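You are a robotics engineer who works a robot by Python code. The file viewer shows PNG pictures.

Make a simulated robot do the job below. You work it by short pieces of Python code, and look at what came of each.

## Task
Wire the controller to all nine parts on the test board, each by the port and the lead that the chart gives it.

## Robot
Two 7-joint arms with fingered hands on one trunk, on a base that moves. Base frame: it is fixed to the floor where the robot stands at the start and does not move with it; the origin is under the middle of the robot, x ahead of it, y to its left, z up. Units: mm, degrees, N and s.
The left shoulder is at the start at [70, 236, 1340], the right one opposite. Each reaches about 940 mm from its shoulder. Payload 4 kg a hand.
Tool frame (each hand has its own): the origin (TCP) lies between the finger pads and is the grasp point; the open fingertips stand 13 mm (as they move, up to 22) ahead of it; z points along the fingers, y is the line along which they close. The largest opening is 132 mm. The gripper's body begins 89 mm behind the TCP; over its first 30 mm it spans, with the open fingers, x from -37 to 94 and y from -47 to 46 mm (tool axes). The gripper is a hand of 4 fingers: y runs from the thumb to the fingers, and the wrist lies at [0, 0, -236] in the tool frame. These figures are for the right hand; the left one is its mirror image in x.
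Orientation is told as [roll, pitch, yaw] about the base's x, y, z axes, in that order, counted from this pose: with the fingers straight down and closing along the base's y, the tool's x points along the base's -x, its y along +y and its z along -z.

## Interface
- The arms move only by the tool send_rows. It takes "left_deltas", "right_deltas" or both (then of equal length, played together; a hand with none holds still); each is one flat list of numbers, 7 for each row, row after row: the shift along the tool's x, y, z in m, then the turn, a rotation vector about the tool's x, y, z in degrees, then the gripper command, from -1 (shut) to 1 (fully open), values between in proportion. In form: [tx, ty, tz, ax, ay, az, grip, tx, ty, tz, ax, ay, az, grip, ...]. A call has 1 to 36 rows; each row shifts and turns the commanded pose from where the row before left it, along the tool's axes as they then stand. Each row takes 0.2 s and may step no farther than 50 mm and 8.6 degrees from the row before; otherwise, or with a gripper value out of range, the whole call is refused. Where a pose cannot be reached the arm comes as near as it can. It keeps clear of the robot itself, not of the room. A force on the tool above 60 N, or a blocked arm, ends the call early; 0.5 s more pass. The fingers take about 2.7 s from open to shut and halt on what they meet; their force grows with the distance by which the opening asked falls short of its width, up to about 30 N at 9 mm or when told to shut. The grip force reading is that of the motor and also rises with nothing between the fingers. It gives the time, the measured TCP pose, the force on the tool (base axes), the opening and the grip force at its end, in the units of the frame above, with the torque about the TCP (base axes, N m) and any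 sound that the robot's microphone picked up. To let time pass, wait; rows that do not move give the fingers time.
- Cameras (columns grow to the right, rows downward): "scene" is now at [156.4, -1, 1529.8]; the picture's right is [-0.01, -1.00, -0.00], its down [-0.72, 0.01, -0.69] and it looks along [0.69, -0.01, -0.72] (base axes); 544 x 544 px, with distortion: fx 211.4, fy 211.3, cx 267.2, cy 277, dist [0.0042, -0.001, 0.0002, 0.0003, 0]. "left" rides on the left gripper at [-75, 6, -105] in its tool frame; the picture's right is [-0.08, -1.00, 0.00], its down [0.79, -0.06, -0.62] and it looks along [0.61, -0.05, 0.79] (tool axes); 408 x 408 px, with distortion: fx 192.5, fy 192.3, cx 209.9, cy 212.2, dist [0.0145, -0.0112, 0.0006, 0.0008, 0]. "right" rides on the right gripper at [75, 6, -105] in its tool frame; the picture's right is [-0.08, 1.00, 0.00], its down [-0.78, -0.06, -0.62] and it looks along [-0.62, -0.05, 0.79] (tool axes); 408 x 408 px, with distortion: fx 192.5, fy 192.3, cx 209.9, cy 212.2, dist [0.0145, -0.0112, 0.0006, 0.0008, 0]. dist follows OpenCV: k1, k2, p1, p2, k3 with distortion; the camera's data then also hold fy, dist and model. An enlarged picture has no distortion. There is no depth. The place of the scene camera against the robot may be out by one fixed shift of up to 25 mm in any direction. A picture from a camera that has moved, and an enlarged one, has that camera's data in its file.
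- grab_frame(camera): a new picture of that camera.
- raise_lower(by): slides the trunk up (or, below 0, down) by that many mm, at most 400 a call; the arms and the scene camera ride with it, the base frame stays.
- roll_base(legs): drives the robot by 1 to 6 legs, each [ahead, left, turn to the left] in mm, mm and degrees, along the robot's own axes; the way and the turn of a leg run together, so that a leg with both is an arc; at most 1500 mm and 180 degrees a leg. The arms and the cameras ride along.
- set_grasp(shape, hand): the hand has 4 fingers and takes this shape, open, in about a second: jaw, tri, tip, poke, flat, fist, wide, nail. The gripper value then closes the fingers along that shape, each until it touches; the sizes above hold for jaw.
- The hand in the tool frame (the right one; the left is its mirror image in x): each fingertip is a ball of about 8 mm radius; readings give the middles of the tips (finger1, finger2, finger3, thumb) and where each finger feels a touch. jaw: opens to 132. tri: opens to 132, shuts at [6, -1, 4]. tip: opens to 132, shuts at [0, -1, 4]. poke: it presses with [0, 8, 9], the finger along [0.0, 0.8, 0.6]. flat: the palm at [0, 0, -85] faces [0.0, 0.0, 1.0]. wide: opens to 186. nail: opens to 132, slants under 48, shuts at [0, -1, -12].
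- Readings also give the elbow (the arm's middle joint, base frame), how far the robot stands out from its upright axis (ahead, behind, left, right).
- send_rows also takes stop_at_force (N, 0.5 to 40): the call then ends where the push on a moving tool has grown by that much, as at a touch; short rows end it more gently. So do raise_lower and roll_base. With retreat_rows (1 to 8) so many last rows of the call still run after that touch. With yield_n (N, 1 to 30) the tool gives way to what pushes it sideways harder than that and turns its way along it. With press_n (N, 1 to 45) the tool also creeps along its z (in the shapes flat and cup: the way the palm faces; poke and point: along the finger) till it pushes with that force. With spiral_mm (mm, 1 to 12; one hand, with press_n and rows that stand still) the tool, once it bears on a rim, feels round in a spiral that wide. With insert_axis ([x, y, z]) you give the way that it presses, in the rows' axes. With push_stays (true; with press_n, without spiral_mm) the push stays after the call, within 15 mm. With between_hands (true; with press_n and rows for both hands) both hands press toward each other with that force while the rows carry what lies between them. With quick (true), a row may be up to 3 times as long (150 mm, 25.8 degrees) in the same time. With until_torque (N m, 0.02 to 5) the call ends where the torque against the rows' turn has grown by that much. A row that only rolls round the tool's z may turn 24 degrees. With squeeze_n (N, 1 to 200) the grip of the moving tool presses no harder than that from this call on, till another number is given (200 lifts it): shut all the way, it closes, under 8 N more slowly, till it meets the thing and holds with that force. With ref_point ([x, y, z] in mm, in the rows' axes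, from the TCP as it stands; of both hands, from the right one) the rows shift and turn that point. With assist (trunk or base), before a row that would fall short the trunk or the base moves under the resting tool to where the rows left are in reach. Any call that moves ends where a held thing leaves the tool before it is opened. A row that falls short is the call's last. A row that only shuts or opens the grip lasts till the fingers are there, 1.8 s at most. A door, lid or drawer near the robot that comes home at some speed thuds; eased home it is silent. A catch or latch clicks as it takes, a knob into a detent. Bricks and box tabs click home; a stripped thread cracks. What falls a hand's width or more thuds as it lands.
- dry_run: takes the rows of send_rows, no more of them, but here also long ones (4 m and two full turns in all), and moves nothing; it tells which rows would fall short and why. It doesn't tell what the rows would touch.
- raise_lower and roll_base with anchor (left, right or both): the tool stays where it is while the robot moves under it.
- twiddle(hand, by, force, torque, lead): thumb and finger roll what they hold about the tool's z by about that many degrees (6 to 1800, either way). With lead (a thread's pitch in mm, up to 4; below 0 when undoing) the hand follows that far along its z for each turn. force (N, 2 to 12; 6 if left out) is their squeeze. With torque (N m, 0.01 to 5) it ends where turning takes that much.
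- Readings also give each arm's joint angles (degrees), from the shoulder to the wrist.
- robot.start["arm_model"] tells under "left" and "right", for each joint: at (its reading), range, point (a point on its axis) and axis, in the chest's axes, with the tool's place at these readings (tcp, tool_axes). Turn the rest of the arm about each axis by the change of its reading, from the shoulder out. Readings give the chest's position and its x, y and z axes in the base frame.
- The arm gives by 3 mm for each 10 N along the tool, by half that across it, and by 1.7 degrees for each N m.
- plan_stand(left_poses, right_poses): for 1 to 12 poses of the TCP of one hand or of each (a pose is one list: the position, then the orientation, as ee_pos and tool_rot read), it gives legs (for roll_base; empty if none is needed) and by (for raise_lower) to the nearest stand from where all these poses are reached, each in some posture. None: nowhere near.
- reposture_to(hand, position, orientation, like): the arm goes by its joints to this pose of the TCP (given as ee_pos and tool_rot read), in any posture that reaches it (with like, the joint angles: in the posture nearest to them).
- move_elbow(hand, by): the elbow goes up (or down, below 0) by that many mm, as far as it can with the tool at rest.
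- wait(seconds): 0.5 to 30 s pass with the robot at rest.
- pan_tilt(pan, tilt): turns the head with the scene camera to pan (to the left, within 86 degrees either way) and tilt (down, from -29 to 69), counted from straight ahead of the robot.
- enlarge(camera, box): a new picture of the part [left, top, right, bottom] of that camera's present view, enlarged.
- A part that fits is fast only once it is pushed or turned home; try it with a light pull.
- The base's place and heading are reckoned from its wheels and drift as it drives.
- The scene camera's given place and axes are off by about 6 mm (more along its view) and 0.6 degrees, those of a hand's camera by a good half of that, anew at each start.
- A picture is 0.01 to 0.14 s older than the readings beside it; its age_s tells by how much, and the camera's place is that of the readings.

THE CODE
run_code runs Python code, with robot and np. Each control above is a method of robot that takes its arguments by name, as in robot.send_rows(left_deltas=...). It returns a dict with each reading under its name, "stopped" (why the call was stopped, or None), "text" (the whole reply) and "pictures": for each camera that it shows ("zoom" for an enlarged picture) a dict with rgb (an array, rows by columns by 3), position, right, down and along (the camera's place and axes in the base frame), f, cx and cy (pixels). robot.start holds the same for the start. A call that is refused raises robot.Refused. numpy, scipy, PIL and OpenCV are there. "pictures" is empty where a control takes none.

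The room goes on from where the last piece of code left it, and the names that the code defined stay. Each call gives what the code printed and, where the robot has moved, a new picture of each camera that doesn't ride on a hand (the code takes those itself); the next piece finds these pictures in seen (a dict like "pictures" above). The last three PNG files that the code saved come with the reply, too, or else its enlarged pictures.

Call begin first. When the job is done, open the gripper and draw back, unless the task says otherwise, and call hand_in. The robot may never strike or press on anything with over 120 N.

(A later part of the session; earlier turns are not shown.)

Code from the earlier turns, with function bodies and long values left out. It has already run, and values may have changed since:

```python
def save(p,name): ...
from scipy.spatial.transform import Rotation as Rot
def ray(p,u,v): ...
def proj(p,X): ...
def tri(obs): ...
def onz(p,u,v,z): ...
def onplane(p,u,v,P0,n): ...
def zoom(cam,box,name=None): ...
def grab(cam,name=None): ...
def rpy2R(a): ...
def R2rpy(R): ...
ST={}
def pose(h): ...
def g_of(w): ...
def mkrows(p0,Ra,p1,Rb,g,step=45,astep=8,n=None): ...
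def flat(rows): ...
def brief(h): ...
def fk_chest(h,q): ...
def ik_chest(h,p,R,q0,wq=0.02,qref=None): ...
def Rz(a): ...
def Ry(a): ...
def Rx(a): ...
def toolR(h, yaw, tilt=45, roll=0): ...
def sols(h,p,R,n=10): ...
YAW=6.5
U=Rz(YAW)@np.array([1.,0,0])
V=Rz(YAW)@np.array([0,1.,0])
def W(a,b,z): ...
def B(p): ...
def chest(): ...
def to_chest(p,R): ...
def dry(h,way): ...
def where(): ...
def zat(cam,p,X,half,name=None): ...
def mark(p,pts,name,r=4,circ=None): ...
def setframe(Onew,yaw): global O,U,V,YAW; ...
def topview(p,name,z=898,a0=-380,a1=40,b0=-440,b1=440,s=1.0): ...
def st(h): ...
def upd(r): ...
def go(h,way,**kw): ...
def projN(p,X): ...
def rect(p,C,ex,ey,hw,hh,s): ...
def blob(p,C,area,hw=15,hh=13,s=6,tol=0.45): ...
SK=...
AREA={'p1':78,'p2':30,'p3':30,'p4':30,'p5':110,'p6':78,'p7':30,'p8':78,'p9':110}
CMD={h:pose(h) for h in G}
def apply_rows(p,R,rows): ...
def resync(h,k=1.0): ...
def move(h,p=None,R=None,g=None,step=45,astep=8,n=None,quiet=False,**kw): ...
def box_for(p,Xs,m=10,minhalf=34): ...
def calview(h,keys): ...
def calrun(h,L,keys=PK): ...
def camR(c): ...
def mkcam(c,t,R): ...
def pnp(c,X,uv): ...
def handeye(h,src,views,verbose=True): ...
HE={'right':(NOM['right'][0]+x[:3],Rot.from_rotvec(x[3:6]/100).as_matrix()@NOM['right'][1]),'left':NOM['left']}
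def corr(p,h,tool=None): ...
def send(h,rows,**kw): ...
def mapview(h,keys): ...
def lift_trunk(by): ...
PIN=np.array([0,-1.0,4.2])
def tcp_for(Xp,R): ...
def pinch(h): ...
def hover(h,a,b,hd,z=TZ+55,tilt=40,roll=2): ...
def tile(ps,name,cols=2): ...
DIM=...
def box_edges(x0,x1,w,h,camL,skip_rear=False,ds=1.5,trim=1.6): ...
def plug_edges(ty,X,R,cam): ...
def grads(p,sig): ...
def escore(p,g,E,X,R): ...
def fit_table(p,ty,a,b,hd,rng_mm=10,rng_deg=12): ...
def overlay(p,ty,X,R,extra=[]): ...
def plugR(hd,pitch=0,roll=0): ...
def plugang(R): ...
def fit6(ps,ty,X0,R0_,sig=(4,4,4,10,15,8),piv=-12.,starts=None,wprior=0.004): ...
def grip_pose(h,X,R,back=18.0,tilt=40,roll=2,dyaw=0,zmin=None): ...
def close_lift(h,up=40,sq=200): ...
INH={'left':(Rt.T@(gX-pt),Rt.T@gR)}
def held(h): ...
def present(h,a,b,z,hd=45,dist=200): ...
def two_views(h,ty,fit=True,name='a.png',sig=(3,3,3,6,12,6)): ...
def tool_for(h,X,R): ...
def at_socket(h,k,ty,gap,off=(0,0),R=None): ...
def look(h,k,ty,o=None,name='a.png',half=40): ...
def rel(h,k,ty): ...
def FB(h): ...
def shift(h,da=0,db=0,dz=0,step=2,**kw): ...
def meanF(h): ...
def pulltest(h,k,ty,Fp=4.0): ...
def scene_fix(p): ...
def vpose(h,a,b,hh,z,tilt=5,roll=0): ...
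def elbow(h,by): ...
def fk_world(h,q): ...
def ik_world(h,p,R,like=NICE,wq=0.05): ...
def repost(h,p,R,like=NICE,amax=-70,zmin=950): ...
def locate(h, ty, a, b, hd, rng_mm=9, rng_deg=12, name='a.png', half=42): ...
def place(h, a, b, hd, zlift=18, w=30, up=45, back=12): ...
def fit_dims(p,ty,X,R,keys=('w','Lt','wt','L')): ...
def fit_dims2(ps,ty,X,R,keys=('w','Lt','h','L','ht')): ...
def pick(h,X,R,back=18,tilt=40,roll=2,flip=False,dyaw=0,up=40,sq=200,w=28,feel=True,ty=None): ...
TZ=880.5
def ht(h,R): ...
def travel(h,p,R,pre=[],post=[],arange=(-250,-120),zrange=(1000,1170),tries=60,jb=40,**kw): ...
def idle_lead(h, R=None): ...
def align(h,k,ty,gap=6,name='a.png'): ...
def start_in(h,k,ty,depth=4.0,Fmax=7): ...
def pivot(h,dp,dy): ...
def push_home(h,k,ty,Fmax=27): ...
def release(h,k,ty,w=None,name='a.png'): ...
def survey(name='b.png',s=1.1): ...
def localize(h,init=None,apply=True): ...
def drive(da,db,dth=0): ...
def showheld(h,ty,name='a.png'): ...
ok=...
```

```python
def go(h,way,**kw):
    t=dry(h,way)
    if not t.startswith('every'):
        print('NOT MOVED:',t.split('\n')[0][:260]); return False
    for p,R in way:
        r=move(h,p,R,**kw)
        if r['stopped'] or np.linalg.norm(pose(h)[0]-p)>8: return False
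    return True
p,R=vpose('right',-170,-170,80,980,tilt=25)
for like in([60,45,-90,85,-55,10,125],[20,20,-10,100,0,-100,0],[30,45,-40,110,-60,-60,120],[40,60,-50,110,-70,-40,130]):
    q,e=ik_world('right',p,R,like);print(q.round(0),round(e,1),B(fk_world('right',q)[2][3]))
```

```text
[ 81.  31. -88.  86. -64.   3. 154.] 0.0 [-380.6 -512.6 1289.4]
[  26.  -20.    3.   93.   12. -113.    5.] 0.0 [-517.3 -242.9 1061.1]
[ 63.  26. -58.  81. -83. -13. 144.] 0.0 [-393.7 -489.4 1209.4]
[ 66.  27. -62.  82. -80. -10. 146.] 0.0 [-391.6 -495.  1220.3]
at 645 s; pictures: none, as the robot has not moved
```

```python
XB=[62,28,-68,88,-65,-10,145]
ok=repost('right',*vpose('right',-190,-200,80,1020,tilt=35),like=XB,amax=-60)
if ok: ok=go('right',[vpose('right',-157,-150,80,935,tilt=25)],g=g_of(22))
if ok:
    X,R,z=locate('right','round',-155,-148,-100,half=55)
    if pick('right',X,R,back=12,tilt=25,roll=1,up=22,sq=15,w=21,flip=True):
        z=showheld('right','round','b.png')
```

```text
q [ 64.  40. -61.  95. -73.  -0. 147.] e 0.0 amax -47 zmin 1013 b -326..-13
NOT MOVED
at 645 s; pictures: none, as the robot has not moved
```

```python
ok=repost('right',*vpose('right',-220,-290,75,1020,tilt=35),like=XB,amax=-60)
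if ok: ok=go('right',[vpose('right',-165,-190,80,970,tilt=28),vpose('right',-157,-150,80,935,tilt=25)],g=g_of(22))
if ok:
    X,R,z=locate('right','round',-155,-148,-100,half=55)
    if pick('right',X,R,back=12,tilt=25,roll=1,up=22,sq=15,w=21,flip=True):
        z=showheld('right','round','b.png')
```

```text
q [ 56.  54. -53. 104. -73.   2. 147.] e 0.0 amax -51 zmin 1013 b -327..-85
NOT MOVED
at 645 s; pictures: none, as the robot has not moved
```

```python
ok=repost('right',*vpose('right',-220,-290,75,1020,tilt=35),like=XB,amax=-45)
if ok: ok=go('right',[vpose('right',-165,-190,80,970,tilt=28),vpose('right',-157,-150,80,935,tilt=25)],g=g_of(22))
if ok:
    X,R,z=locate('right','round',-155,-148,-100,half=55)
    if pick('right',X,R,back=12,tilt=25,roll=1,up=22,sq=15,w=21,flip=True):
        z=showheld('right','round','b.png')
```

```text
q [ 56.  54. -53. 104. -73.   2. 147.] e 0.0 amax -51 zmin 1013 b -327..-85
right [-220.5 -293.1 1023.8] [ 54.  53. -50. 105. -75.   1. 147.] None
right B [-163.5 -189.7  972.9] err [ 0.8  2.4 -0.8] 0.2 deg F [ 0.8 -0.4  0.5] w 23.2 q [ 67.  32. -68.  84. -73.  -4. 144.] stop 
right B [-155.  -151.2  937.6] err [ 1.3  0.8 -1.2] 0.2 deg F [-0.5 -1.1  0.1] w 23.2 q [ 67.  24. -72.  76. -71.  -8. 143.] stop 
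located front [-159.1 -160.4 -103. ] score 0.64
right B [-156.1 -150.4  897.5] err [-0.8 -0.9  6.4] 0.4 deg F [-0.3  0.   1. ] w 20.7 q [ 64.  24. -74.  75. -66. -11. 143.] stop stopped in row 7 (right hand): the force on the tool changed by as much as was asked; the 
pinch at [-156.6 -148.5  893.7] rel plug [-12.2  -0.2   5.9] None
too high, not closed
at 655 s; pictures: scene, a.png
```

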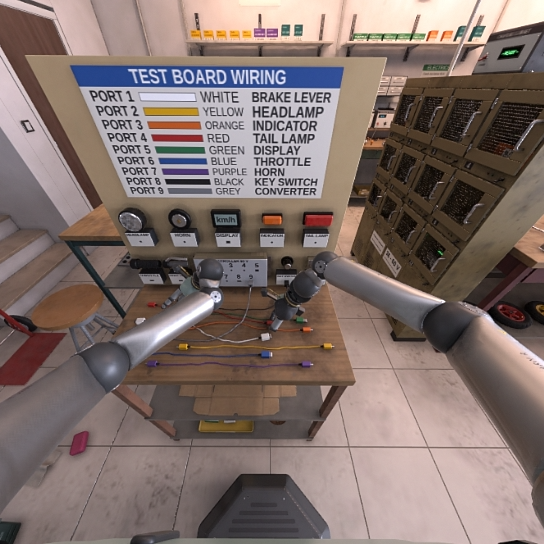

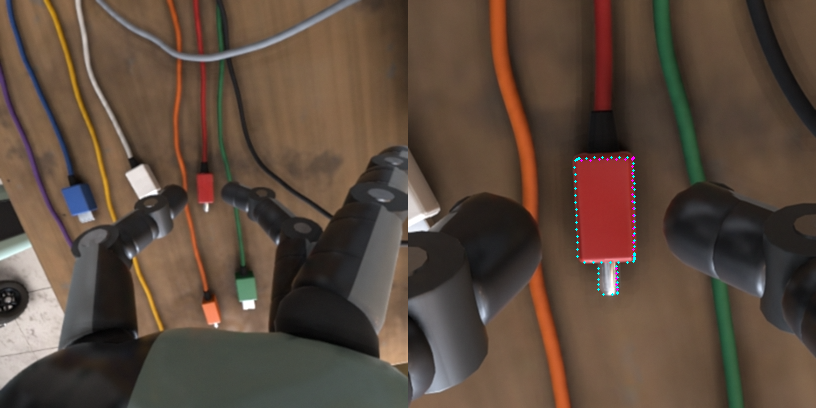

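```python
send('right',[[0,0,0,0,0,0,g_of(16)]])
r=shift('right',0,0,-2.5,step=1,stop_at_force=3);print(R.T@(pinch('right')-X))
pt,Rt=pose('right');INH['right']=(Rt.T@(X-pt),Rt.T@R)
close_lift('right',up=22,sq=12);z=showheld('right','round','b.png')
```

```text
[-12.1  -0.2   5.8]
[[23.2, 82.1, 2.3], [0.8, 11.4, 4.8], [-23.5, 78.1, 3.7], [-0.2, -14.7, 2.7]] w 9.3 gf 12.0 [None, [-0.3, 7.5, 5.6], None, [0.1, -6.6, 3.0]] F [0.3, -0.1, 0.3]
at 660 s; pictures: scene, b.png
```

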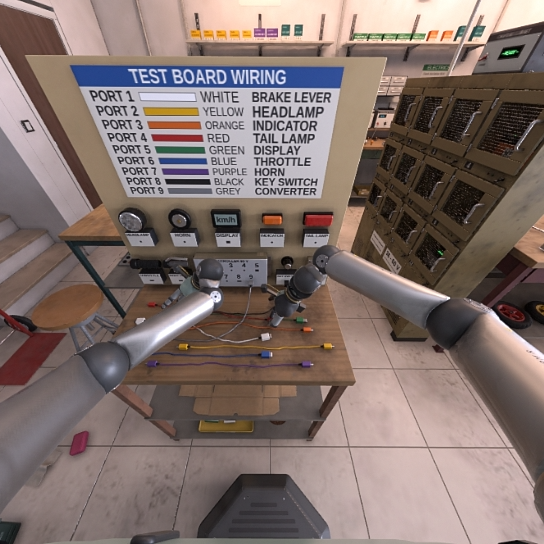

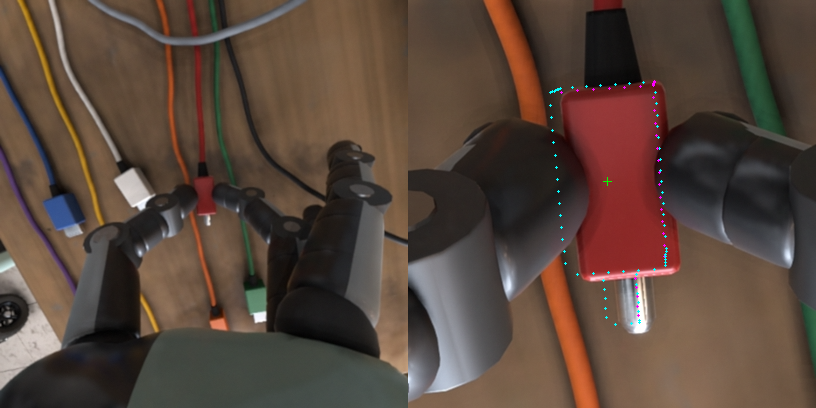

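```python
def place(h,a,b,hd,zlift=18,w=30,up=45,back=12):
    R=plugR(hd);X=W(a,b,TZ+7.3)+back*R[:,0];p,Rt=tool_for(h,X,R)
    if not go(h,[(p+[0,0,max(zlift,CMD[h][0][2]-p[2])],Rt)],step=12,astep=6,quiet=True): return False
    move(h,p+[0,0,12],Rt,step=8,quiet=True)
    move(h,p+[0,0,1],Rt,step=3,stop_at_force=2.5,quiet=True);print('release at',B(held(h)[0]))
    send(h,[[0,0,0,0,0,0,g_of(w)]]);upd(robot.wait(seconds=0.5))
    shift(h,0,0,up,step=10);return True
place('right',-219,-212,-100,w=25)
go('right',[vpose('right',-143,-256,87,935,tilt=22)],g=g_of(28),quiet=True)
X,R,z=locate('right','sq',-140,-255,-93,half=55)
if pick('right',X,R,back=12,tilt=22,roll=2,up=25,sq=15,w=27,flip=True):
    place('right',-212,-335,-100,w=28)
pr=corr(grab('right'),'right');topview(pr,'b.png',z=TZ+7,a0=-340,a1=-60,b0=-420,b1=-100,s=1.8)
```

```text
right B [-217.9 -213.6  911.4] err [ 0.7  0.1 13. ] 0.8 deg F [-0.2  0.8  0.7] w 9.3 q [ 59.  38. -70.  95. -68. -12. 145.] stop stopped in row 2 (right hand): the force on the tool changed by as much as was asked; the 
release at [-220.3 -223.7  901.8]
located front [-136.8 -269.4  -96.3] score 0.63
right B [-134.1 -259.5  896.5] err [ 0.7 -0.2  5.3] 0.3 deg F [ 1.1 -0.2  0. ] w 26.7 q [ 70.  32. -81.  71. -66.   0. 129.] stop stopped in row 7 (right hand): the force on the tool changed by as much as was asked; the 
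pinch at [-134.8 -257.9  892.6] rel plug [-11.7   0.7   4.8] None
[[23.3, 86.7, 0.5], [-0.5, 14.2, 5.0], [-23.1, 83.5, 1.6], [0.1, -17.0, 2.8]] w 15.1 gf 15.5 [None, [0.3, 9.7, 3.8], None, [0.4, -9.7, 2.3]] F [0.1, 0.8, -0.1]
release at [-214.5 -348.5  887.1]
at 685 s; pictures: scene, a.png, b.png
```

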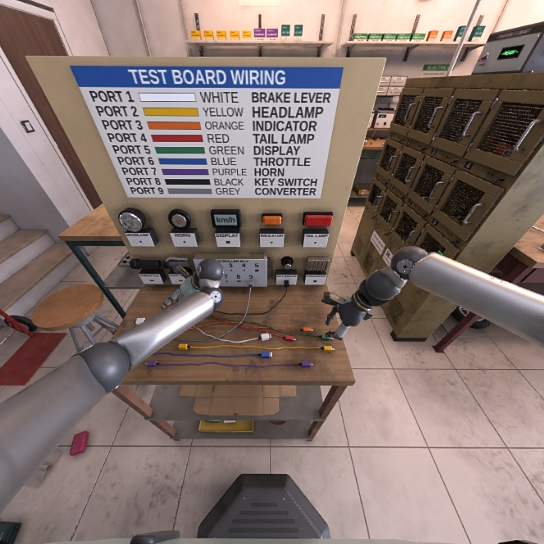

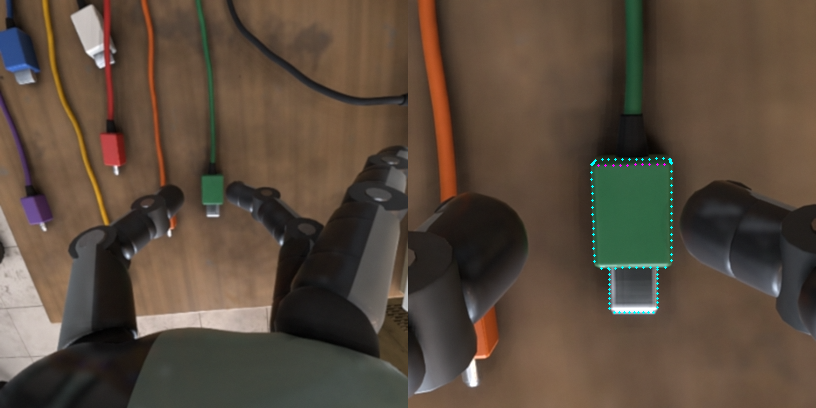

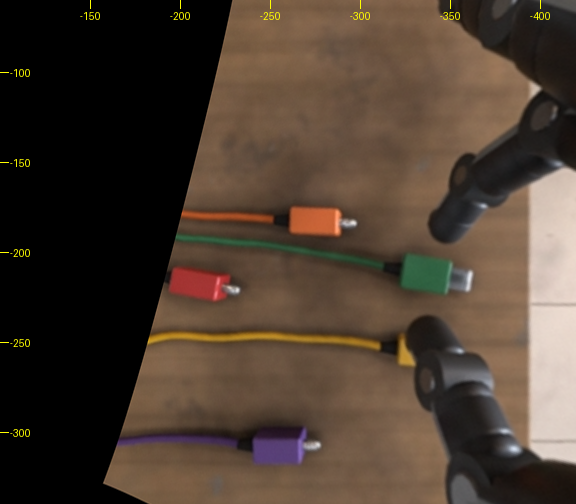

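```python
ph,po=present('left',-115,20,1030,hd=25)
ok=go('left',[hover('left',-100,110,30,z=990),ph],step=15,astep=5)
ok=ok and travel('right',W(-200,-200,1000),toolR('right',YAW+65,tilt=65),pre=[(CMD['right'][0]+[0,0,50],CMD['right'][1])],post=[po],g=g_of(50),zrange=(990,1080),arange=(-230,-150))
if ok: za,zb,p2=two_views('left','flat');save(p2,'b.png');print('idle lead',idle_lead('left'));st('left')
```

```text
NOT MOVED: left hand would fall short: row 5 (row 5: the arm would meet the robot's body; short by 20.0 mm and 11.0 degrees; another posture of the arm reaches the last pose; with assist the robot looks for a place from which the rows are in reach)
at 685 s; pictures: scene
```

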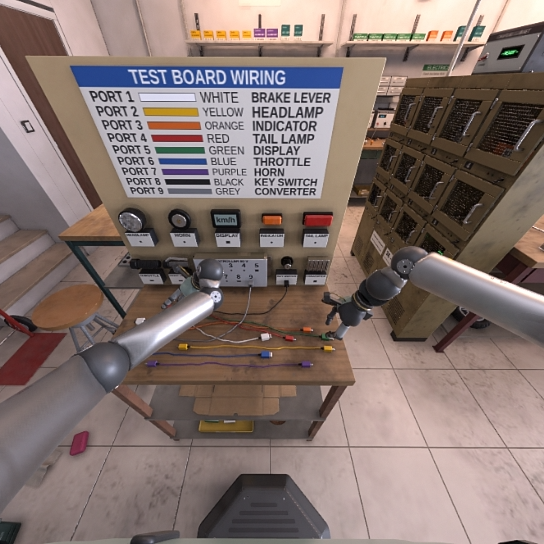

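```python
print(ST['left_joint angles'])
cands=[]
for a,b,z,hd in [(-115,20,1030,25),(-115,20,1010,15),(-115,60,1030,25),(-115,60,1040,15),(-100,0,1030,15),(-120,80,1050,10),(-100,20,1050,5)]:
    ph,po=present('left',a,b,z,hd=hd)
    print(a,b,z,hd,dry('left',[hover('left',-100,110,30,z=990),ph]).split('\n')[0][:90])
elbow('left',50)
for a,b,z,hd in [(-115,20,1030,25),(-115,20,1010,15),(-115,60,1030,25),(-115,60,1040,15),(-100,0,1030,15),(-120,80,1050,10),(-100,20,1050,5)]:
    ph,po=present('left',a,b,z,hd=hd)
    print(a,b,z,hd,dry('left',[hover('left',-100,110,30,z=990),ph]).split('\n')[0][:90])
```

```text
[47.5, 17.8, -60.9, 67.0, 59.1, -101.7, 131.6]
-115 20 1030 25 left hand would fall short: row 5 (row 5: the arm would meet the robot's body; short by 20
-115 20 1010 15 left hand would fall short: row 5 (row 5: the arm would meet the robot's body; short by 5.
-115 60 1030 25 every row is in reach
-115 60 1040 15 every row is in reach
-100 0 1030 15 every row is in reach
-120 80 1050 10 every row is in reach
-100 20 1050 5 every row is in reach
elbow [-422.   172.6 1126.3] [  50.   15.  -64.   61.   74. -102.  118.] None
-115 20 1030 25 left hand would fall short: row 5 (row 5: the arm would meet the robot's body; short by 20
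-115 20 1010 15 left hand would fall short: row 5 (row 5: the arm would meet the robot's body; short by 6.
-115 60 1030 25 left hand would fall short: row 5 (row 5: the arm would meet the robot's body; short by 14
-115 60 1040 15 every row is in reach
-100 0 1030 15 every row is in reach
-120 80 1050 10 every row is in reach
-100 20 1050 5 every row is in reach
at 686 s; pictures: scene
```

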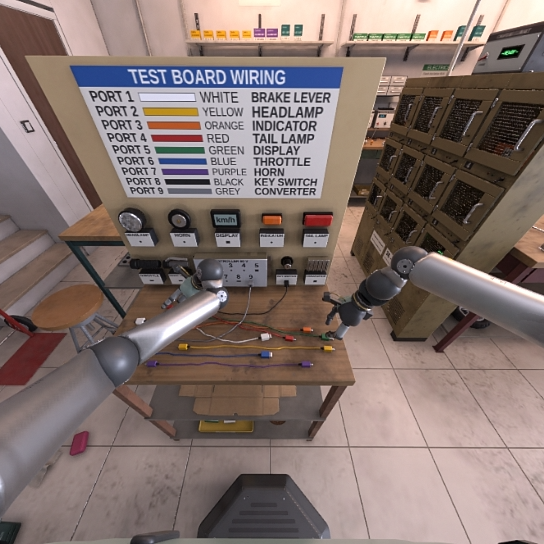

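```python
ph,po=present('left',-120,50,1070,hd=15,dist=220)
print(B(po[0]),B(po[0]+po[1]@np.array([-23,111,-10])))
ok=go('left',[hover('left',-100,110,30,z=990),ph],step=15,astep=5)
ok=ok and travel('right',W(-180,-180,1020),toolR('right',YAW+75,tilt=65),pre=[(CMD['right'][0]+[0,0,50],CMD['right'][1])],post=[po],g=g_of(50),zrange=(990,1080),arange=(-230,-150))
if ok: za,zb,p2=two_views('left','flat');save(p2,'b.png');print('idle lead',idle_lead('left'));st('left')
```

```text
[-147.   -73.7 1005.1] [ -43.4 -115.8  984.2]
left B [-104.1  110.9  992.4] err [-1.3  1.4 -0.9] 0.4 deg F [-0.1  0.3 -0.2] w 15.4 q [  42.   27.  -60.   97.   64. -100.  107.] stop 
left B [-121.5   50.1 1074.4] err [ 1.  -1.6  1.3] 0.2 deg F [ 0.  -0.4 -0.7] w 15.4 q [ 22.  -1. -11. 115.  47. -97.  42.] stop 
right B [-210.9 -336.7  993.3] err [0.2 0.9 1.7] 0.2 deg F [-0.9 -0.8  0.1] w 49.1 q [ 74.  53. -76.  99. -74.   2. 143.] stop 
right B [-181.6 -180.9 1020.3] err [-1.6 -0.9  0.3] 0.4 deg F [0.3 0.7 1. ] w 49.2 q [ 51.  51. -66.  99. -34.  16. 142.] stop 
right B [-145.   -72.7 1006.2] err [2.  1.1 1.1] 0.2 deg F [ 0.   0.8 -0.2] w 49.2 q [ 46.  33. -66.  83. -22.  22. 135.] stop 
fit [-102.8   45.  1067.1] [-14.2  -2.8  -8.2] 0.48 in tool [-11.    0.3  19.6]
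idle lead 7.83657348002441
[[-22.2, 78.0, 3.9], [0.3, 13.8, 5.0], [23.5, 87.5, -0.9], [0.3, -16.4, 2.9]] w 15.4 gf 13.6 [None, [-0.6, 9.3, 5.0], None, [-0.2, -10.1, 2.5]] F [-0.4, -0.1, -0.3]
at 695 s; pictures: scene, a.png, b.png
```

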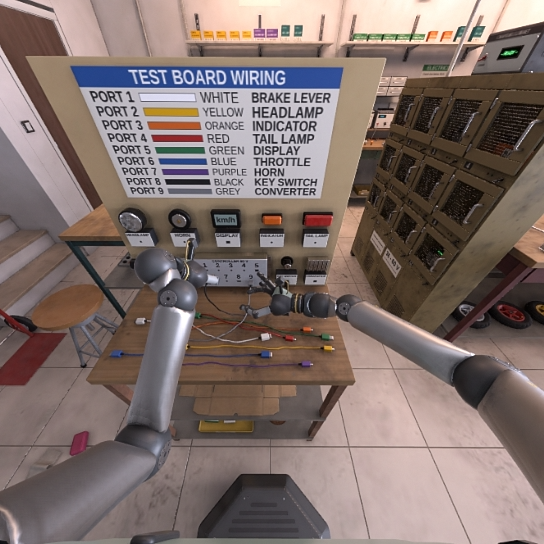

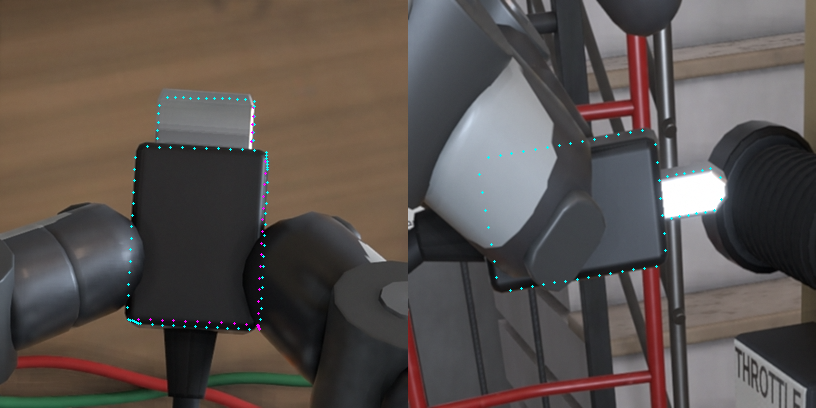

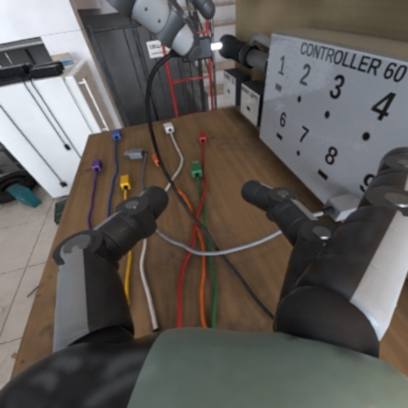

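```python
DIM['flat']['Lt']=9.2
def at_socket(h,k,ty,gap,p0=0,y0=0,off=(0,0)):
    s=1 if h=='left' else -1;a,b,z=SK[k];R=plugR(s*y0,-p0)
    return tool_for(h,W(a-gap,b+off[0],z+off[1])-DIM[ty]['Lt']*R[:,0],R)
def align(h,k,ty,gap=5,name='a.png'):
    X,R=held(h);S=W(*SK[k]);p1=corr(grab(h),h);za=corr(zat(h,p1,(X+S)/2-3*U,40),h)
    # plug as seen by this camera (it rides with it), socket as found in the same picture
    pt,Rt=pose(h);Rc=camR(za)@HE[h][1].T;pc=za['position']-Rc@HE[h][0];X,R=pc+Rc@INH[h][0],Rc@INH[h][1]
    b=blob(za,S,AREA[k],hw=12,hh=10,tol=.5)
    tip=B(X+DIM[ty]['Lt']*R[:,0])-SK[k]
    print('ang',plugang(R),'tip',tip,'socket',None if b is None else np.array(b[1][1:]))
    tile([p1,overlay(za,ty,X,R,[S])],name)
    if b is None: return None
    return np.array([-gap-tip[0],-b[1][1]-tip[1],-0.5*b[1][2]-tip[2]])
go('right',[(W(-190,-230,1040),toolR('right',YAW+65,tilt=60))],quiet=True)
p,R=at_socket('left','p8','flat',45,p0=9,y0=2.5)
ok=go('left',[(p+[0,0,35],R),at_socket('left','p8','flat',7,p0=9,y0=2.5)],step=15,astep=5)
if ok:
    d=align('left','p8','flat',gap=6,name='b.png');print(d);shift('left',*(d*0.8))
    d=align('left','p8','flat',gap=5);print(d)
```

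```text
left B [-75.3 -27.4 992.9] err [ 0.5 -0.9  1.3] 0.5 deg F [ 0.9 -0.4 -0.4] w 15.4 q [ 27.   2. -42.  93.  65. -70.  64.] stop 
left B [-39.1 -26.1 955.9] err [-1.2  0.4 -0.7] 0.2 deg F [ 0.9  0.3 -0.2] w 15.4 q [ 25.  -4. -32.  84.  49. -61.  71.] stop 
ang [ 2.4 -8.9  0. ] tip [-7.4  0.3 -0.6] socket [ 0.7  0.5 15.3  5.7 84.3]
[ 1.4 -1.   0.3]
ang [ 2.5 -8.8  0. ] tip [-6.9 -0.6  0.1] socket [ 0.3  2.1 15.5  5.8 85.8]
[ 1.9  0.3 -1.1]
at 701 s; pictures: scene, b.png, a.png
```

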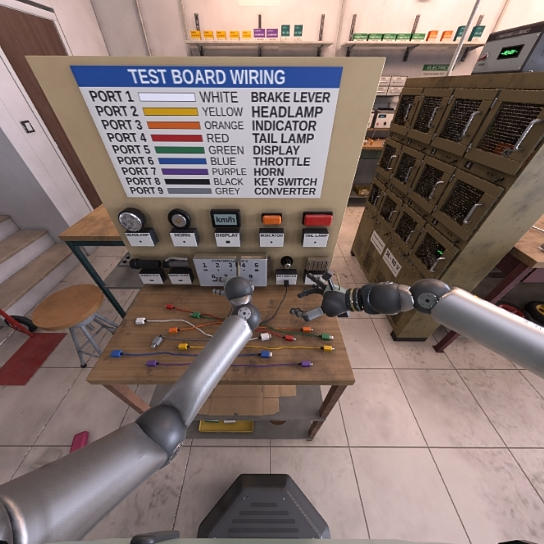

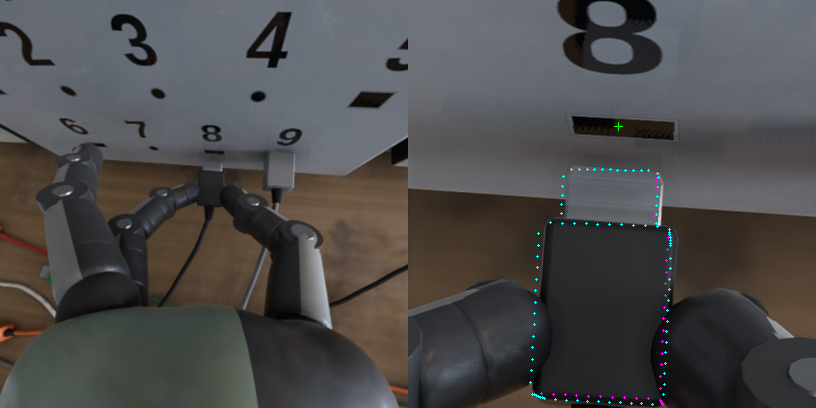

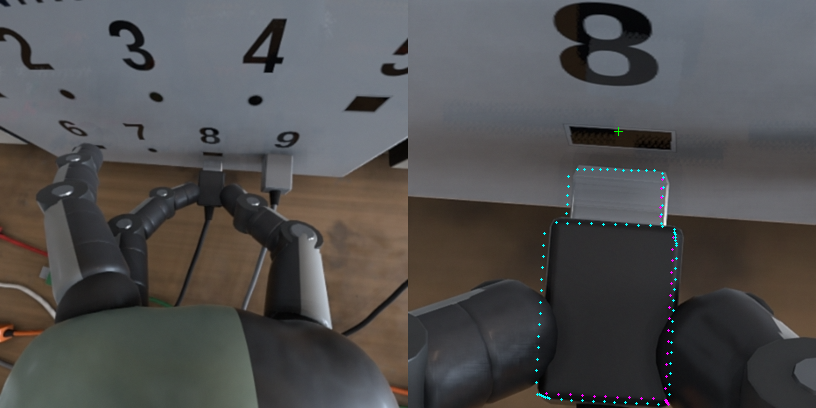

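```python
shift('left',1,0.7,-0.3)
start_in('left','p8','flat',depth=3.5,Fmax=6);print(ST.get('left_touch'))
za,zb=look('left','p8','flat')
```

```text
[-2.3  0.6 -1.5] [-0.7  0.3 -0.1]
   [-0.6  0.6  0.3] [-1.1  0.2  0.1]
   [ 1.   0.3 -0.2] [-2.7  0.3 -0.3]
   [ 2.1  0.1 -0.4] [-3.1  0.4  0.1]
   [ 2.2 -0.1  0.6] [-5.4  0.7 -0.2]
   [ 2.4 -0.3  0.9] [-6.3  0.1  0.9]
[None, [-0.2, 10.0, 3.9], None, [0.7, -8.2, 2.6]]
socket seen None | plug tip rel [ 2.4 -0.3  0.9] [ 2.5 -8.8  0. ]
at 706 s; pictures: scene, a.png
```

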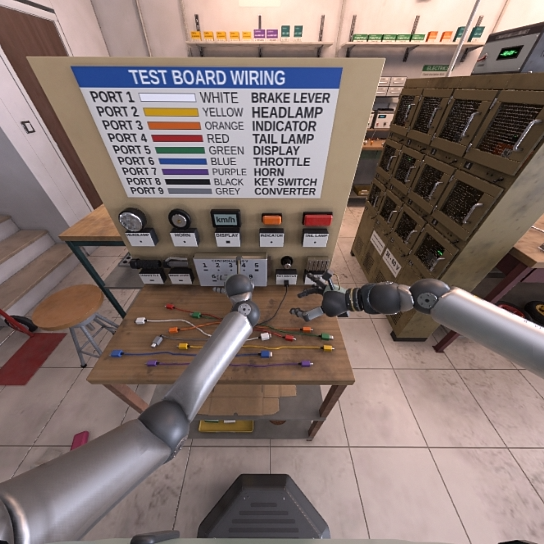

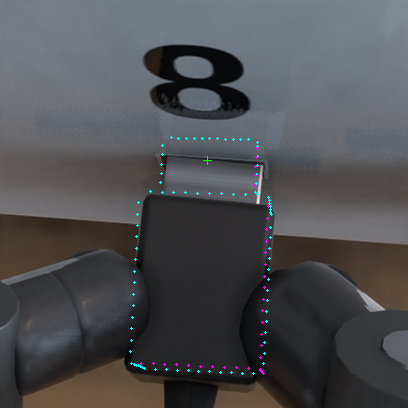

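```python
def level(h,k,ty,p0,y0):
    s=1 if h=='left' else -1
    X,R=held(h);P=pinch(h);tipP=X+DIM[ty]['Lt']*R[:,0];l=(tipP-P)@R[:,0]
    shift(h,0,s*l*np.sin(np.radians(y0))*0.6,l*np.sin(np.radians(p0)),step=0.8)
    Rt=CMD[h][1];dR=Rot.from_rotvec(V*np.radians(p0)).as_matrix()@Rz(-s*y0*0.6);dT=Rt.T@dR@Rt
    INH[h]=(PIN+dT@(INH[h][0]-PIN),dT@INH[h][1]);print('levelled',rel(h,k,ty),FB(h),'idle lead %.1f'%idle_lead(h))
level('left','p8','flat',8,2.5)
shift('left',1.2);print(rel('left','p8','flat'),FB('left'))
pivot('left',12,1)
za,zb=look('left','p8','flat',name='b.png')
sn=push_home('left','p8','flat',Fmax=22);print(sn)
za,zb=look('left','p8','flat')
```

```text
levelled [ 2.7 -0.2 -3. ] [-6.1  1.1 -0.8] idle lead 2.1
[ 2.9 -0.2 -3. ] [-7.9 -0.5 -2. ]
pivoted [-7.5  0.2 -3.9] idle lead -5.2
socket seen None | plug tip rel [ 3.5 -1.4 -4.6] [ 0.9 -0.3  0. ]
   [ 3.7 -1.4 -4.5] [-9.6 -1.5 -2.7] 
   [ 4.2 -0.8 -3. ] [-11.1  -1.6  -3.3] 
   [ 4.8 -2.1 -2.8] [-13.6  -0.4  -3.1] 
   [ 5.3 -2.2 -3.2] [-15.4  -0.7  -2.2] 
   [ 4.9 -0.5 -3. ] [-16.3   0.1  -2.6] 
   [ 8.3 -1.8 -3.9] [-14.8   0.1  -1.2] 
SOUND: heard: snap
   [11.6 -1.8 -2.6] [-13.1  -0.8  -1. ] 
True
socket seen None | plug tip rel [11.6 -1.8 -2.6] [ 1.1 -0.3  0.1]
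at 715 s; pictures: scene, b.png, a.png
```

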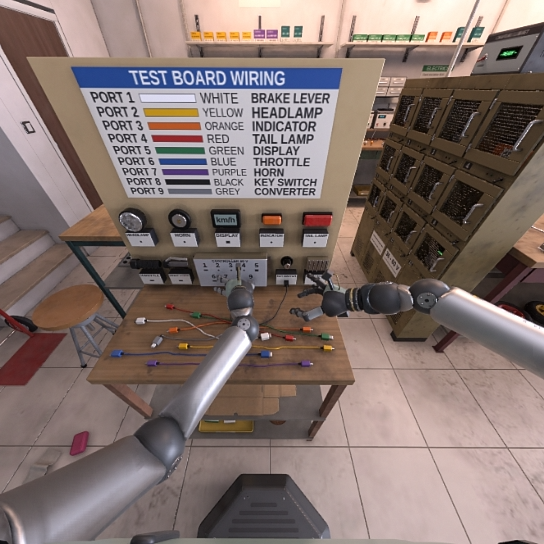

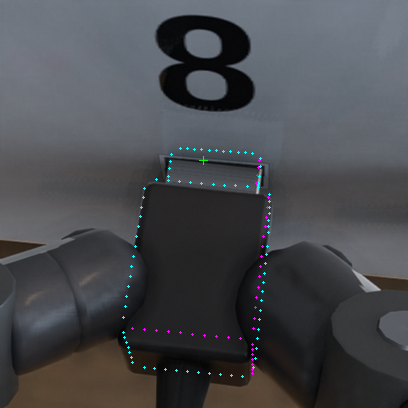

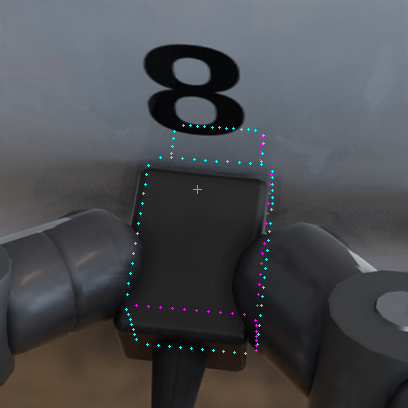

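```python
release('left','p8','flat')
travel('left',W(-170,330,1100),toolR('left',YAW+10,tilt=50),pre=[(CMD['left'][0]-30*U+[0,0,50],CMD['left'][1])],quiet=True)
Zs=survey()
```

```text
pull [ 4.  -2.  -2.9] [ 8.4 -1.8 -2.5]
eased [ 2.4 -1.3 -3.4] [ 8.5 -1.8 -2.4]
F [0.6 0.2 0.3]
at 731 s; pictures: scene, a.png, b.png
```

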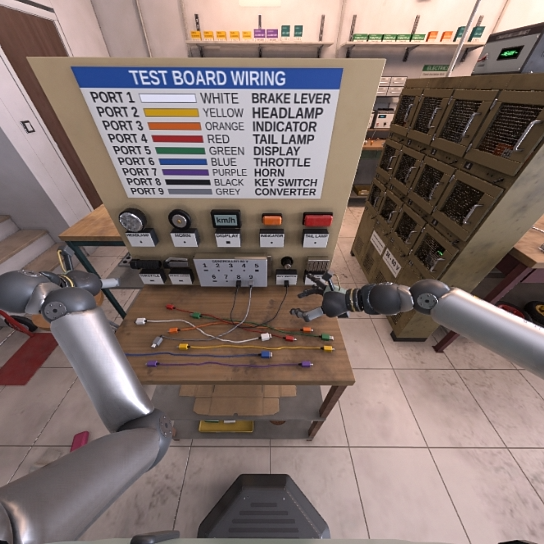

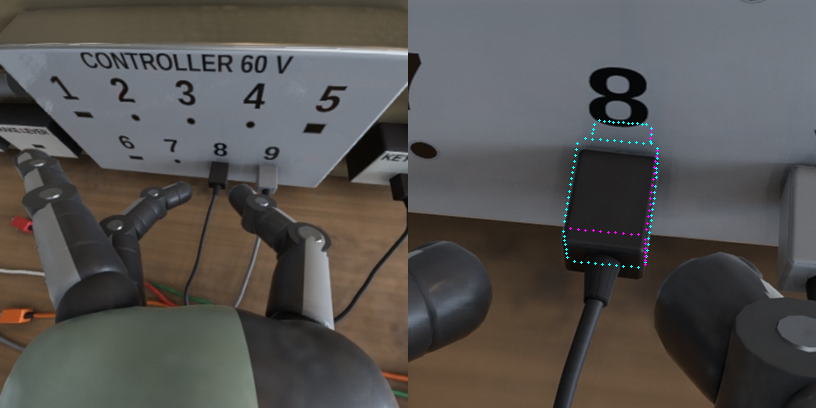

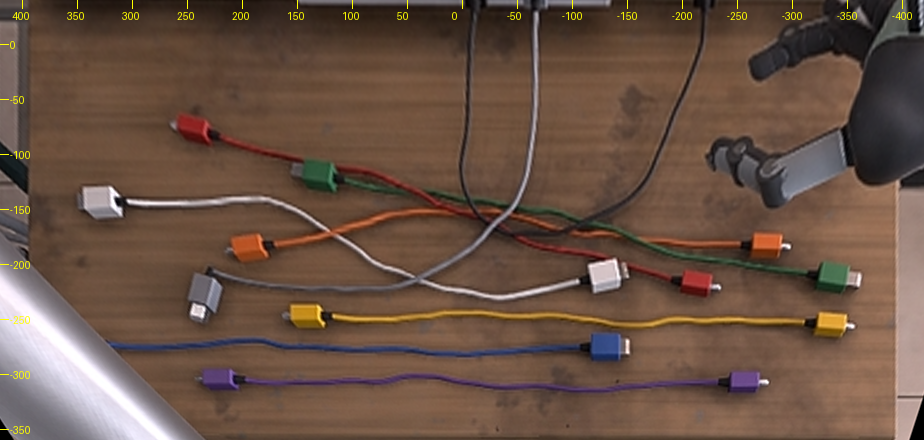

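```python
go('right',[(W(-190,-330,1080),toolR('right',YAW+40,tilt=50))],quiet=True)
lift_trunk(100)
ok=travel('left',*vpose('left',-225,232,-15,945,tilt=22),g=g_of(32),zrange=(980,1080),quiet=True)
if ok:
    X,R,z=locate('left','sq',-228,233,166,half=55,rng_deg=18)
    for hd in(90,80):
        print(dry('left',[vpose('left',-228,233,-14,893,tilt=20),vpose('left',-215,250,hd-180,915,tilt=20)]).split('\n')[0][:150])
```

```text
located front [-238.5  234.9  165.5] score 0.59
left hand would fall short: row 1, 2, 3, 4, 5 (row 1: the arm would meet the robot's body; short by 39.0 mm and 1.0 degrees; another posture of the ar
left hand would fall short: row 1, 2, 3, 4, 5, 6 (row 1: the arm would meet the robot's body; short by 39.0 mm and 1.0 degrees; another posture of the
at 736 s; pictures: scene, a.png
```

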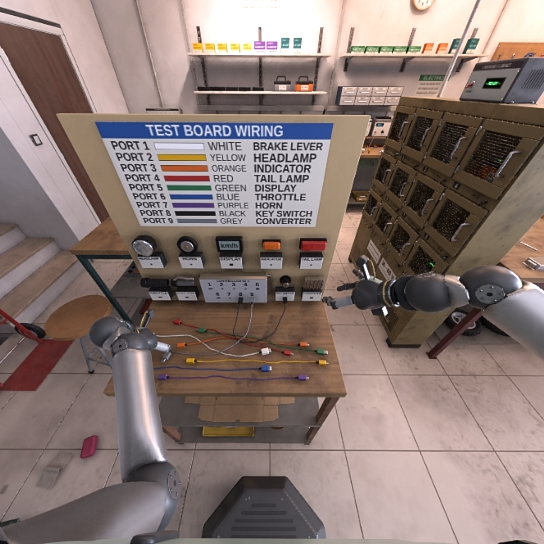

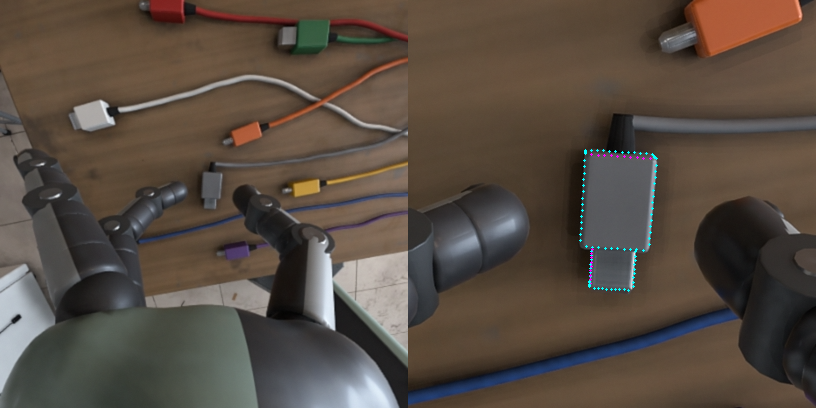

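```python
print(ST['left_joint angles']);elbow('left',40)
def chk():
    for hd in(90,):
        print(dry('left',[vpose('left',-228,233,-14,893,tilt=20),vpose('left',-215,250,hd-180,915,tilt=20)]).split('\n')[0][:150])
chk();elbow('left',60);chk()
```

```text
[10.8, -9.7, 26.0, 102.5, 32.2, -91.6, 16.5]
elbow [-576.7   87.3 1109.9] [ 14.  -6.  19.  98.  69. -92. -12.] None
left hand would fall short: row 1, 2 (row 1: the arm would meet the robot's body; short by 26.0 mm and 1.0 degrees; another posture of the arm reaches
elbow [-578.1   85.9 1108.1] [ 14.  -5.  19.  98.  69. -93. -12.] None
left hand would fall short: row 1, 2 (row 1: the arm would meet the robot's body; short by 26.0 mm and 1.0 degrees; another posture of the arm reaches
at 738 s; pictures: scene
```

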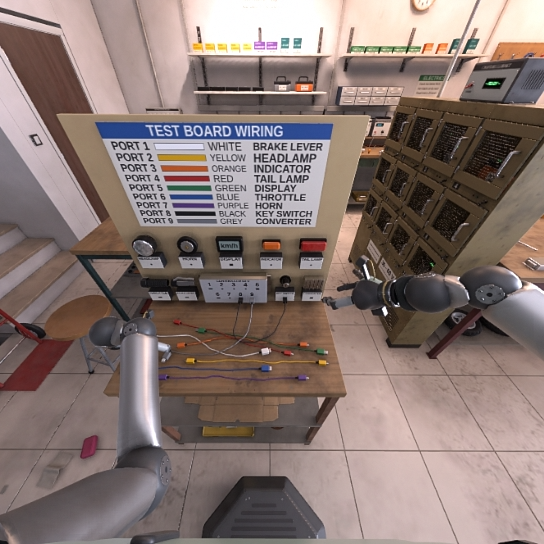

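```python
shift('left',0,0,60,step=20)
drive(-80,130)
ok=travel('left',*vpose('left',-225,232,-15,945,tilt=20),g=g_of(32),zrange=(980,1080),quiet=True)
print(ST['left_joint angles']);chk()
X,R,z=locate('left','sq',-228,233,166,half=55,rng_deg=12)
```

```text
base [-839.1    7.4   -0.4] None
[15.7, -8.1, 3.4, 90.4, 36.2, -85.2, 36.0]
every row is in reach
located front [-237.2  232.   165.2] score 0.56
at 743 s; pictures: scene, a.png
```

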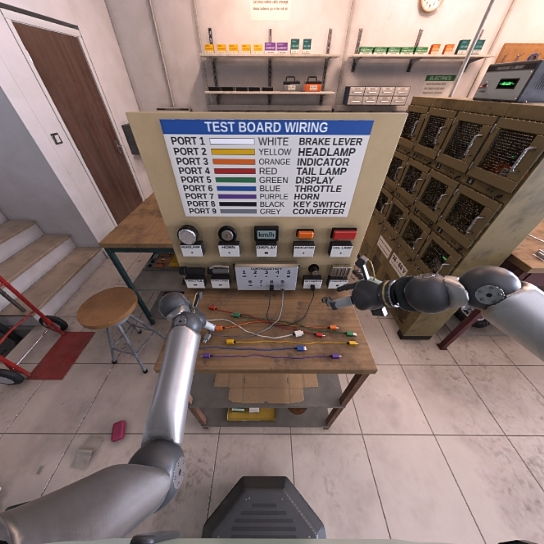

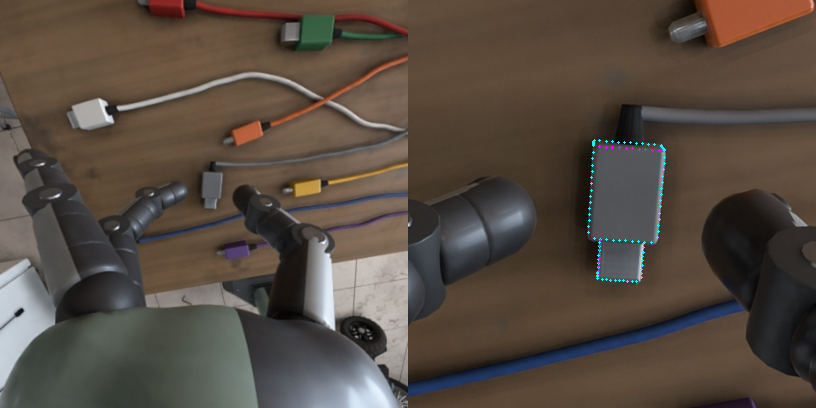

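```python
if pick('left',X,R,back=12,tilt=20,roll=2,up=20,sq=15,w=28,flip=True):
    place('left',-216,243,88,w=28)
    X,R,z=locate('left','sq',-216,243,88,half=55,rng_deg=18)
```

```text
left B [-225.5  229.8  896.8] err [ 1.4 -0.3  5.5] 0.4 deg F [ 0.3 -0.2  0.2] w 26.9 q [ 13. -10.   6.  85.  24. -76.  46.] stop stopped in row 7 (left hand): the force on the tool changed by as much as was asked; the c
pinch at [-224.3  228.6  892.8] rel plug [-13.3   0.    5. ] None
too high, not closed
at 747 s; pictures: scene
```

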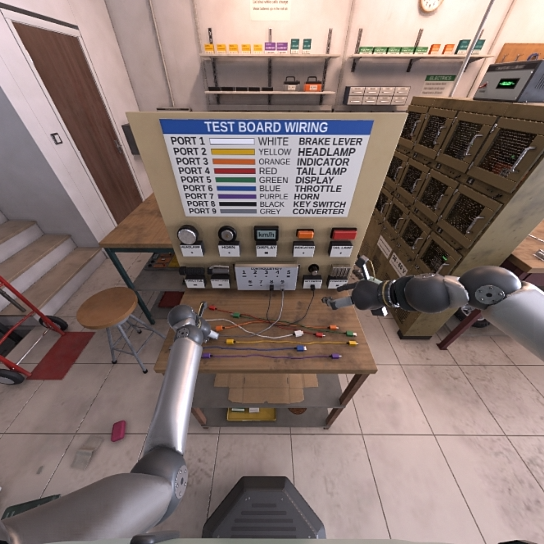

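```python
def pick(h,X,R,back=18,tilt=40,roll=1.5,flip=False,dyaw=0,up=40,sq=200,w=27,dmax=5.8):
    p,Rt=grip_pose(h,X,R,back=back,tilt=tilt,roll=roll,dyaw=dyaw+(180 if flip else 0),zmin=0)
    if not go(h,[(p+[0,0,26],Rt)],g=g_of(w),step=20,quiet=True): return False
    move(h,p+[0,0,18],Rt,step=4,quiet=True)
    e=p+[0,0,18]-(pose(h)[0]+CMD[h][0])/2;e[2]=0
    r=move(h,p+e+[0,0,-0.5],Rt,step=3,stop_at_force=2.5,quiet=True)
    d=R.T@(pinch(h)-X);print('pinch at',B(pinch(h)),'rel plug',d,ST.get(h+'_touch'))
    if d[2]>dmax: print('too high, not closed');return False
    return finish_pick(h,X,R,up,sq,press=1.2 if r['stopped'] else 0)
def finish_pick(h,X,R,up=40,sq=200,press=1.2):
    if press: shift(h,0,0,-press);print('pressed',FB(h),R.T@(pinch(h)-X))
    pt,Rt=pose(h);INH[h]=(Rt.T@(X-pt),Rt.T@R)
    close_lift(h,up=up,sq=sq);return ST[h+'_grip_width']>7
if finish_pick('left',X,R,up=20,sq=15):
    z=showheld('left','sq','b.png')
    place('left',-216,243,88,w=28)
    X,R,z=locate('left','sq',-216,243,88,half=55,rng_deg=18)
```

```text
pressed [ 0.1 -0.2  0.6] [-11.8  -0.1   3.4]
[[-23.1, 78.5, 3.2], [-0.4, 14.4, 4.8], [23.2, 78.4, 4.6], [0.9, -17.5, 3.8]] w 13.7 gf 7.2 [None, [0.1, 8.7, 5.5], None, [-0.5, -9.9, 4.0]] F [-0.2, 0.0, 0.6]
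left B [-215.7  245.6  898. ] err [-0.7  1.   1.8] 0.6 deg F [0.1 0.4 0.6] w 13.9 q [ 33.  -5.  32.  59. -31. -94.   4.] stop stopped in row 4 (left hand): the force on the tool changed by as much as was asked; the c
release at [-216.2  256.   890.7]
located front [-214.6  255.4   87.2] score 0.57
at 759 s; pictures: scene, b.png, a.png
```

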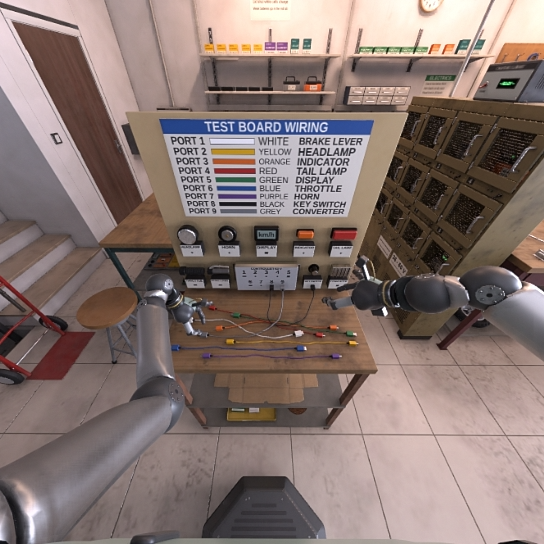

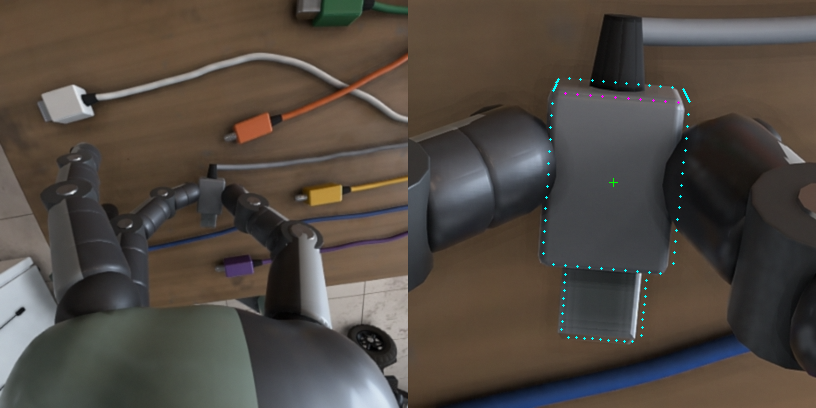

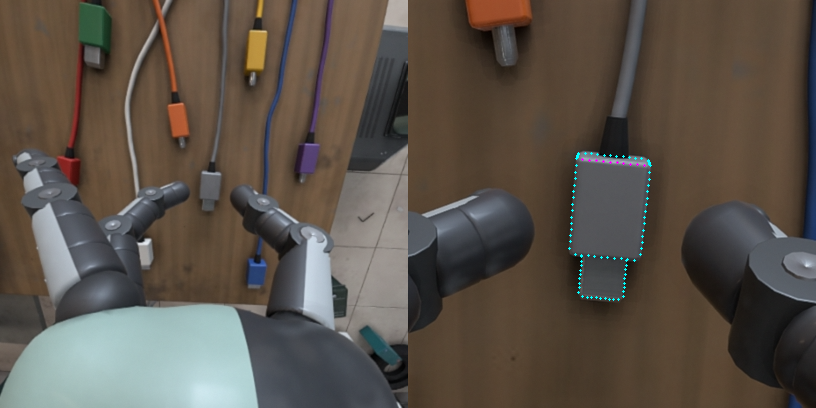

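```python
go('left',[(CMD['left'][0]+[0,0,60],CMD['left'][1])],quiet=True)
travel('left',W(-220,480,1170),toolR('left',YAW-10,tilt=45),quiet=True,zrange=(1050,1170))
go('right',[(W(-220,-200,1150),toolR('right',YAW+45,tilt=55))],quiet=True)
drive(65,0);lift_trunk(-100)
travel('right',W(-150,-30,1040),toolR('right',YAW+35,tilt=65),quiet=True)
localize('right');localize('right');print(ST['right_joint angles'],ST['left_joint angles'])
```

```text
base [-776.8    6.5   -0.3] None
localize n 16 shift [-2.16, -6.99, -0.33, -0.36] res 0.48
localize n 16 shift [0.07, 0.03, -0.28, -0.0] res 0.41
[25.5, 35.3, -40.6, 114.0, -24.1, -37.9, 144.4] [44.0, -10.8, 59.8, 105.7, -6.2, -102.0, 29.6]
at 769 s; pictures: scene, 1209_zoom.png, 1211_zoom.png
```

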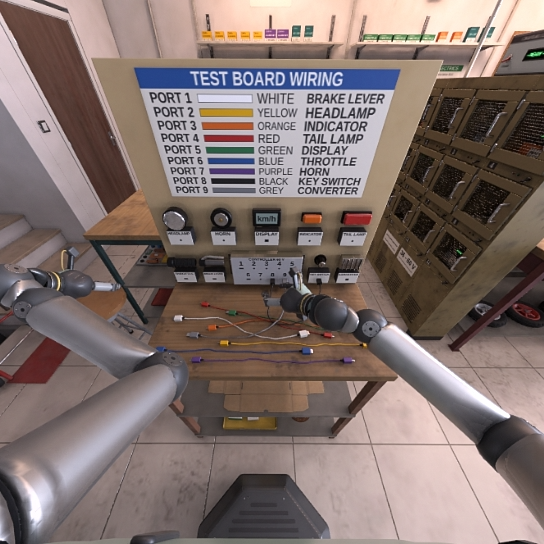

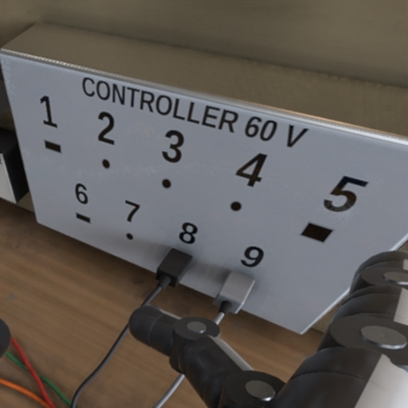

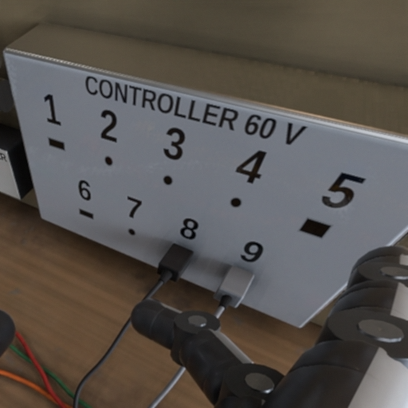

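```python
OUT=[20,50,-40,110,-10,-30,140]
repost('left',W(-200,400,1080),toolR('left',YAW-20,tilt=60),like=OUT,amax=-50)
ok=travel('right',*hover('right',-214,232,87,z=TZ+50),g=g_of(27),quiet=True,zrange=(980,1060))
if ok: X,R,z=locate('right','sq',-213,249,87)
```

```text
q [-21.  63.  22. 118. -39. -12. 161.] e 0.0 amax -137 zmin 1062 b 358..778
left [-199.3  399.2 1079.1] [-19.  61.  22. 119. -42. -13. 160.] None
located front [-214.9  260.7   87.6] score 0.63
at 776 s; pictures: scene, a.png
```

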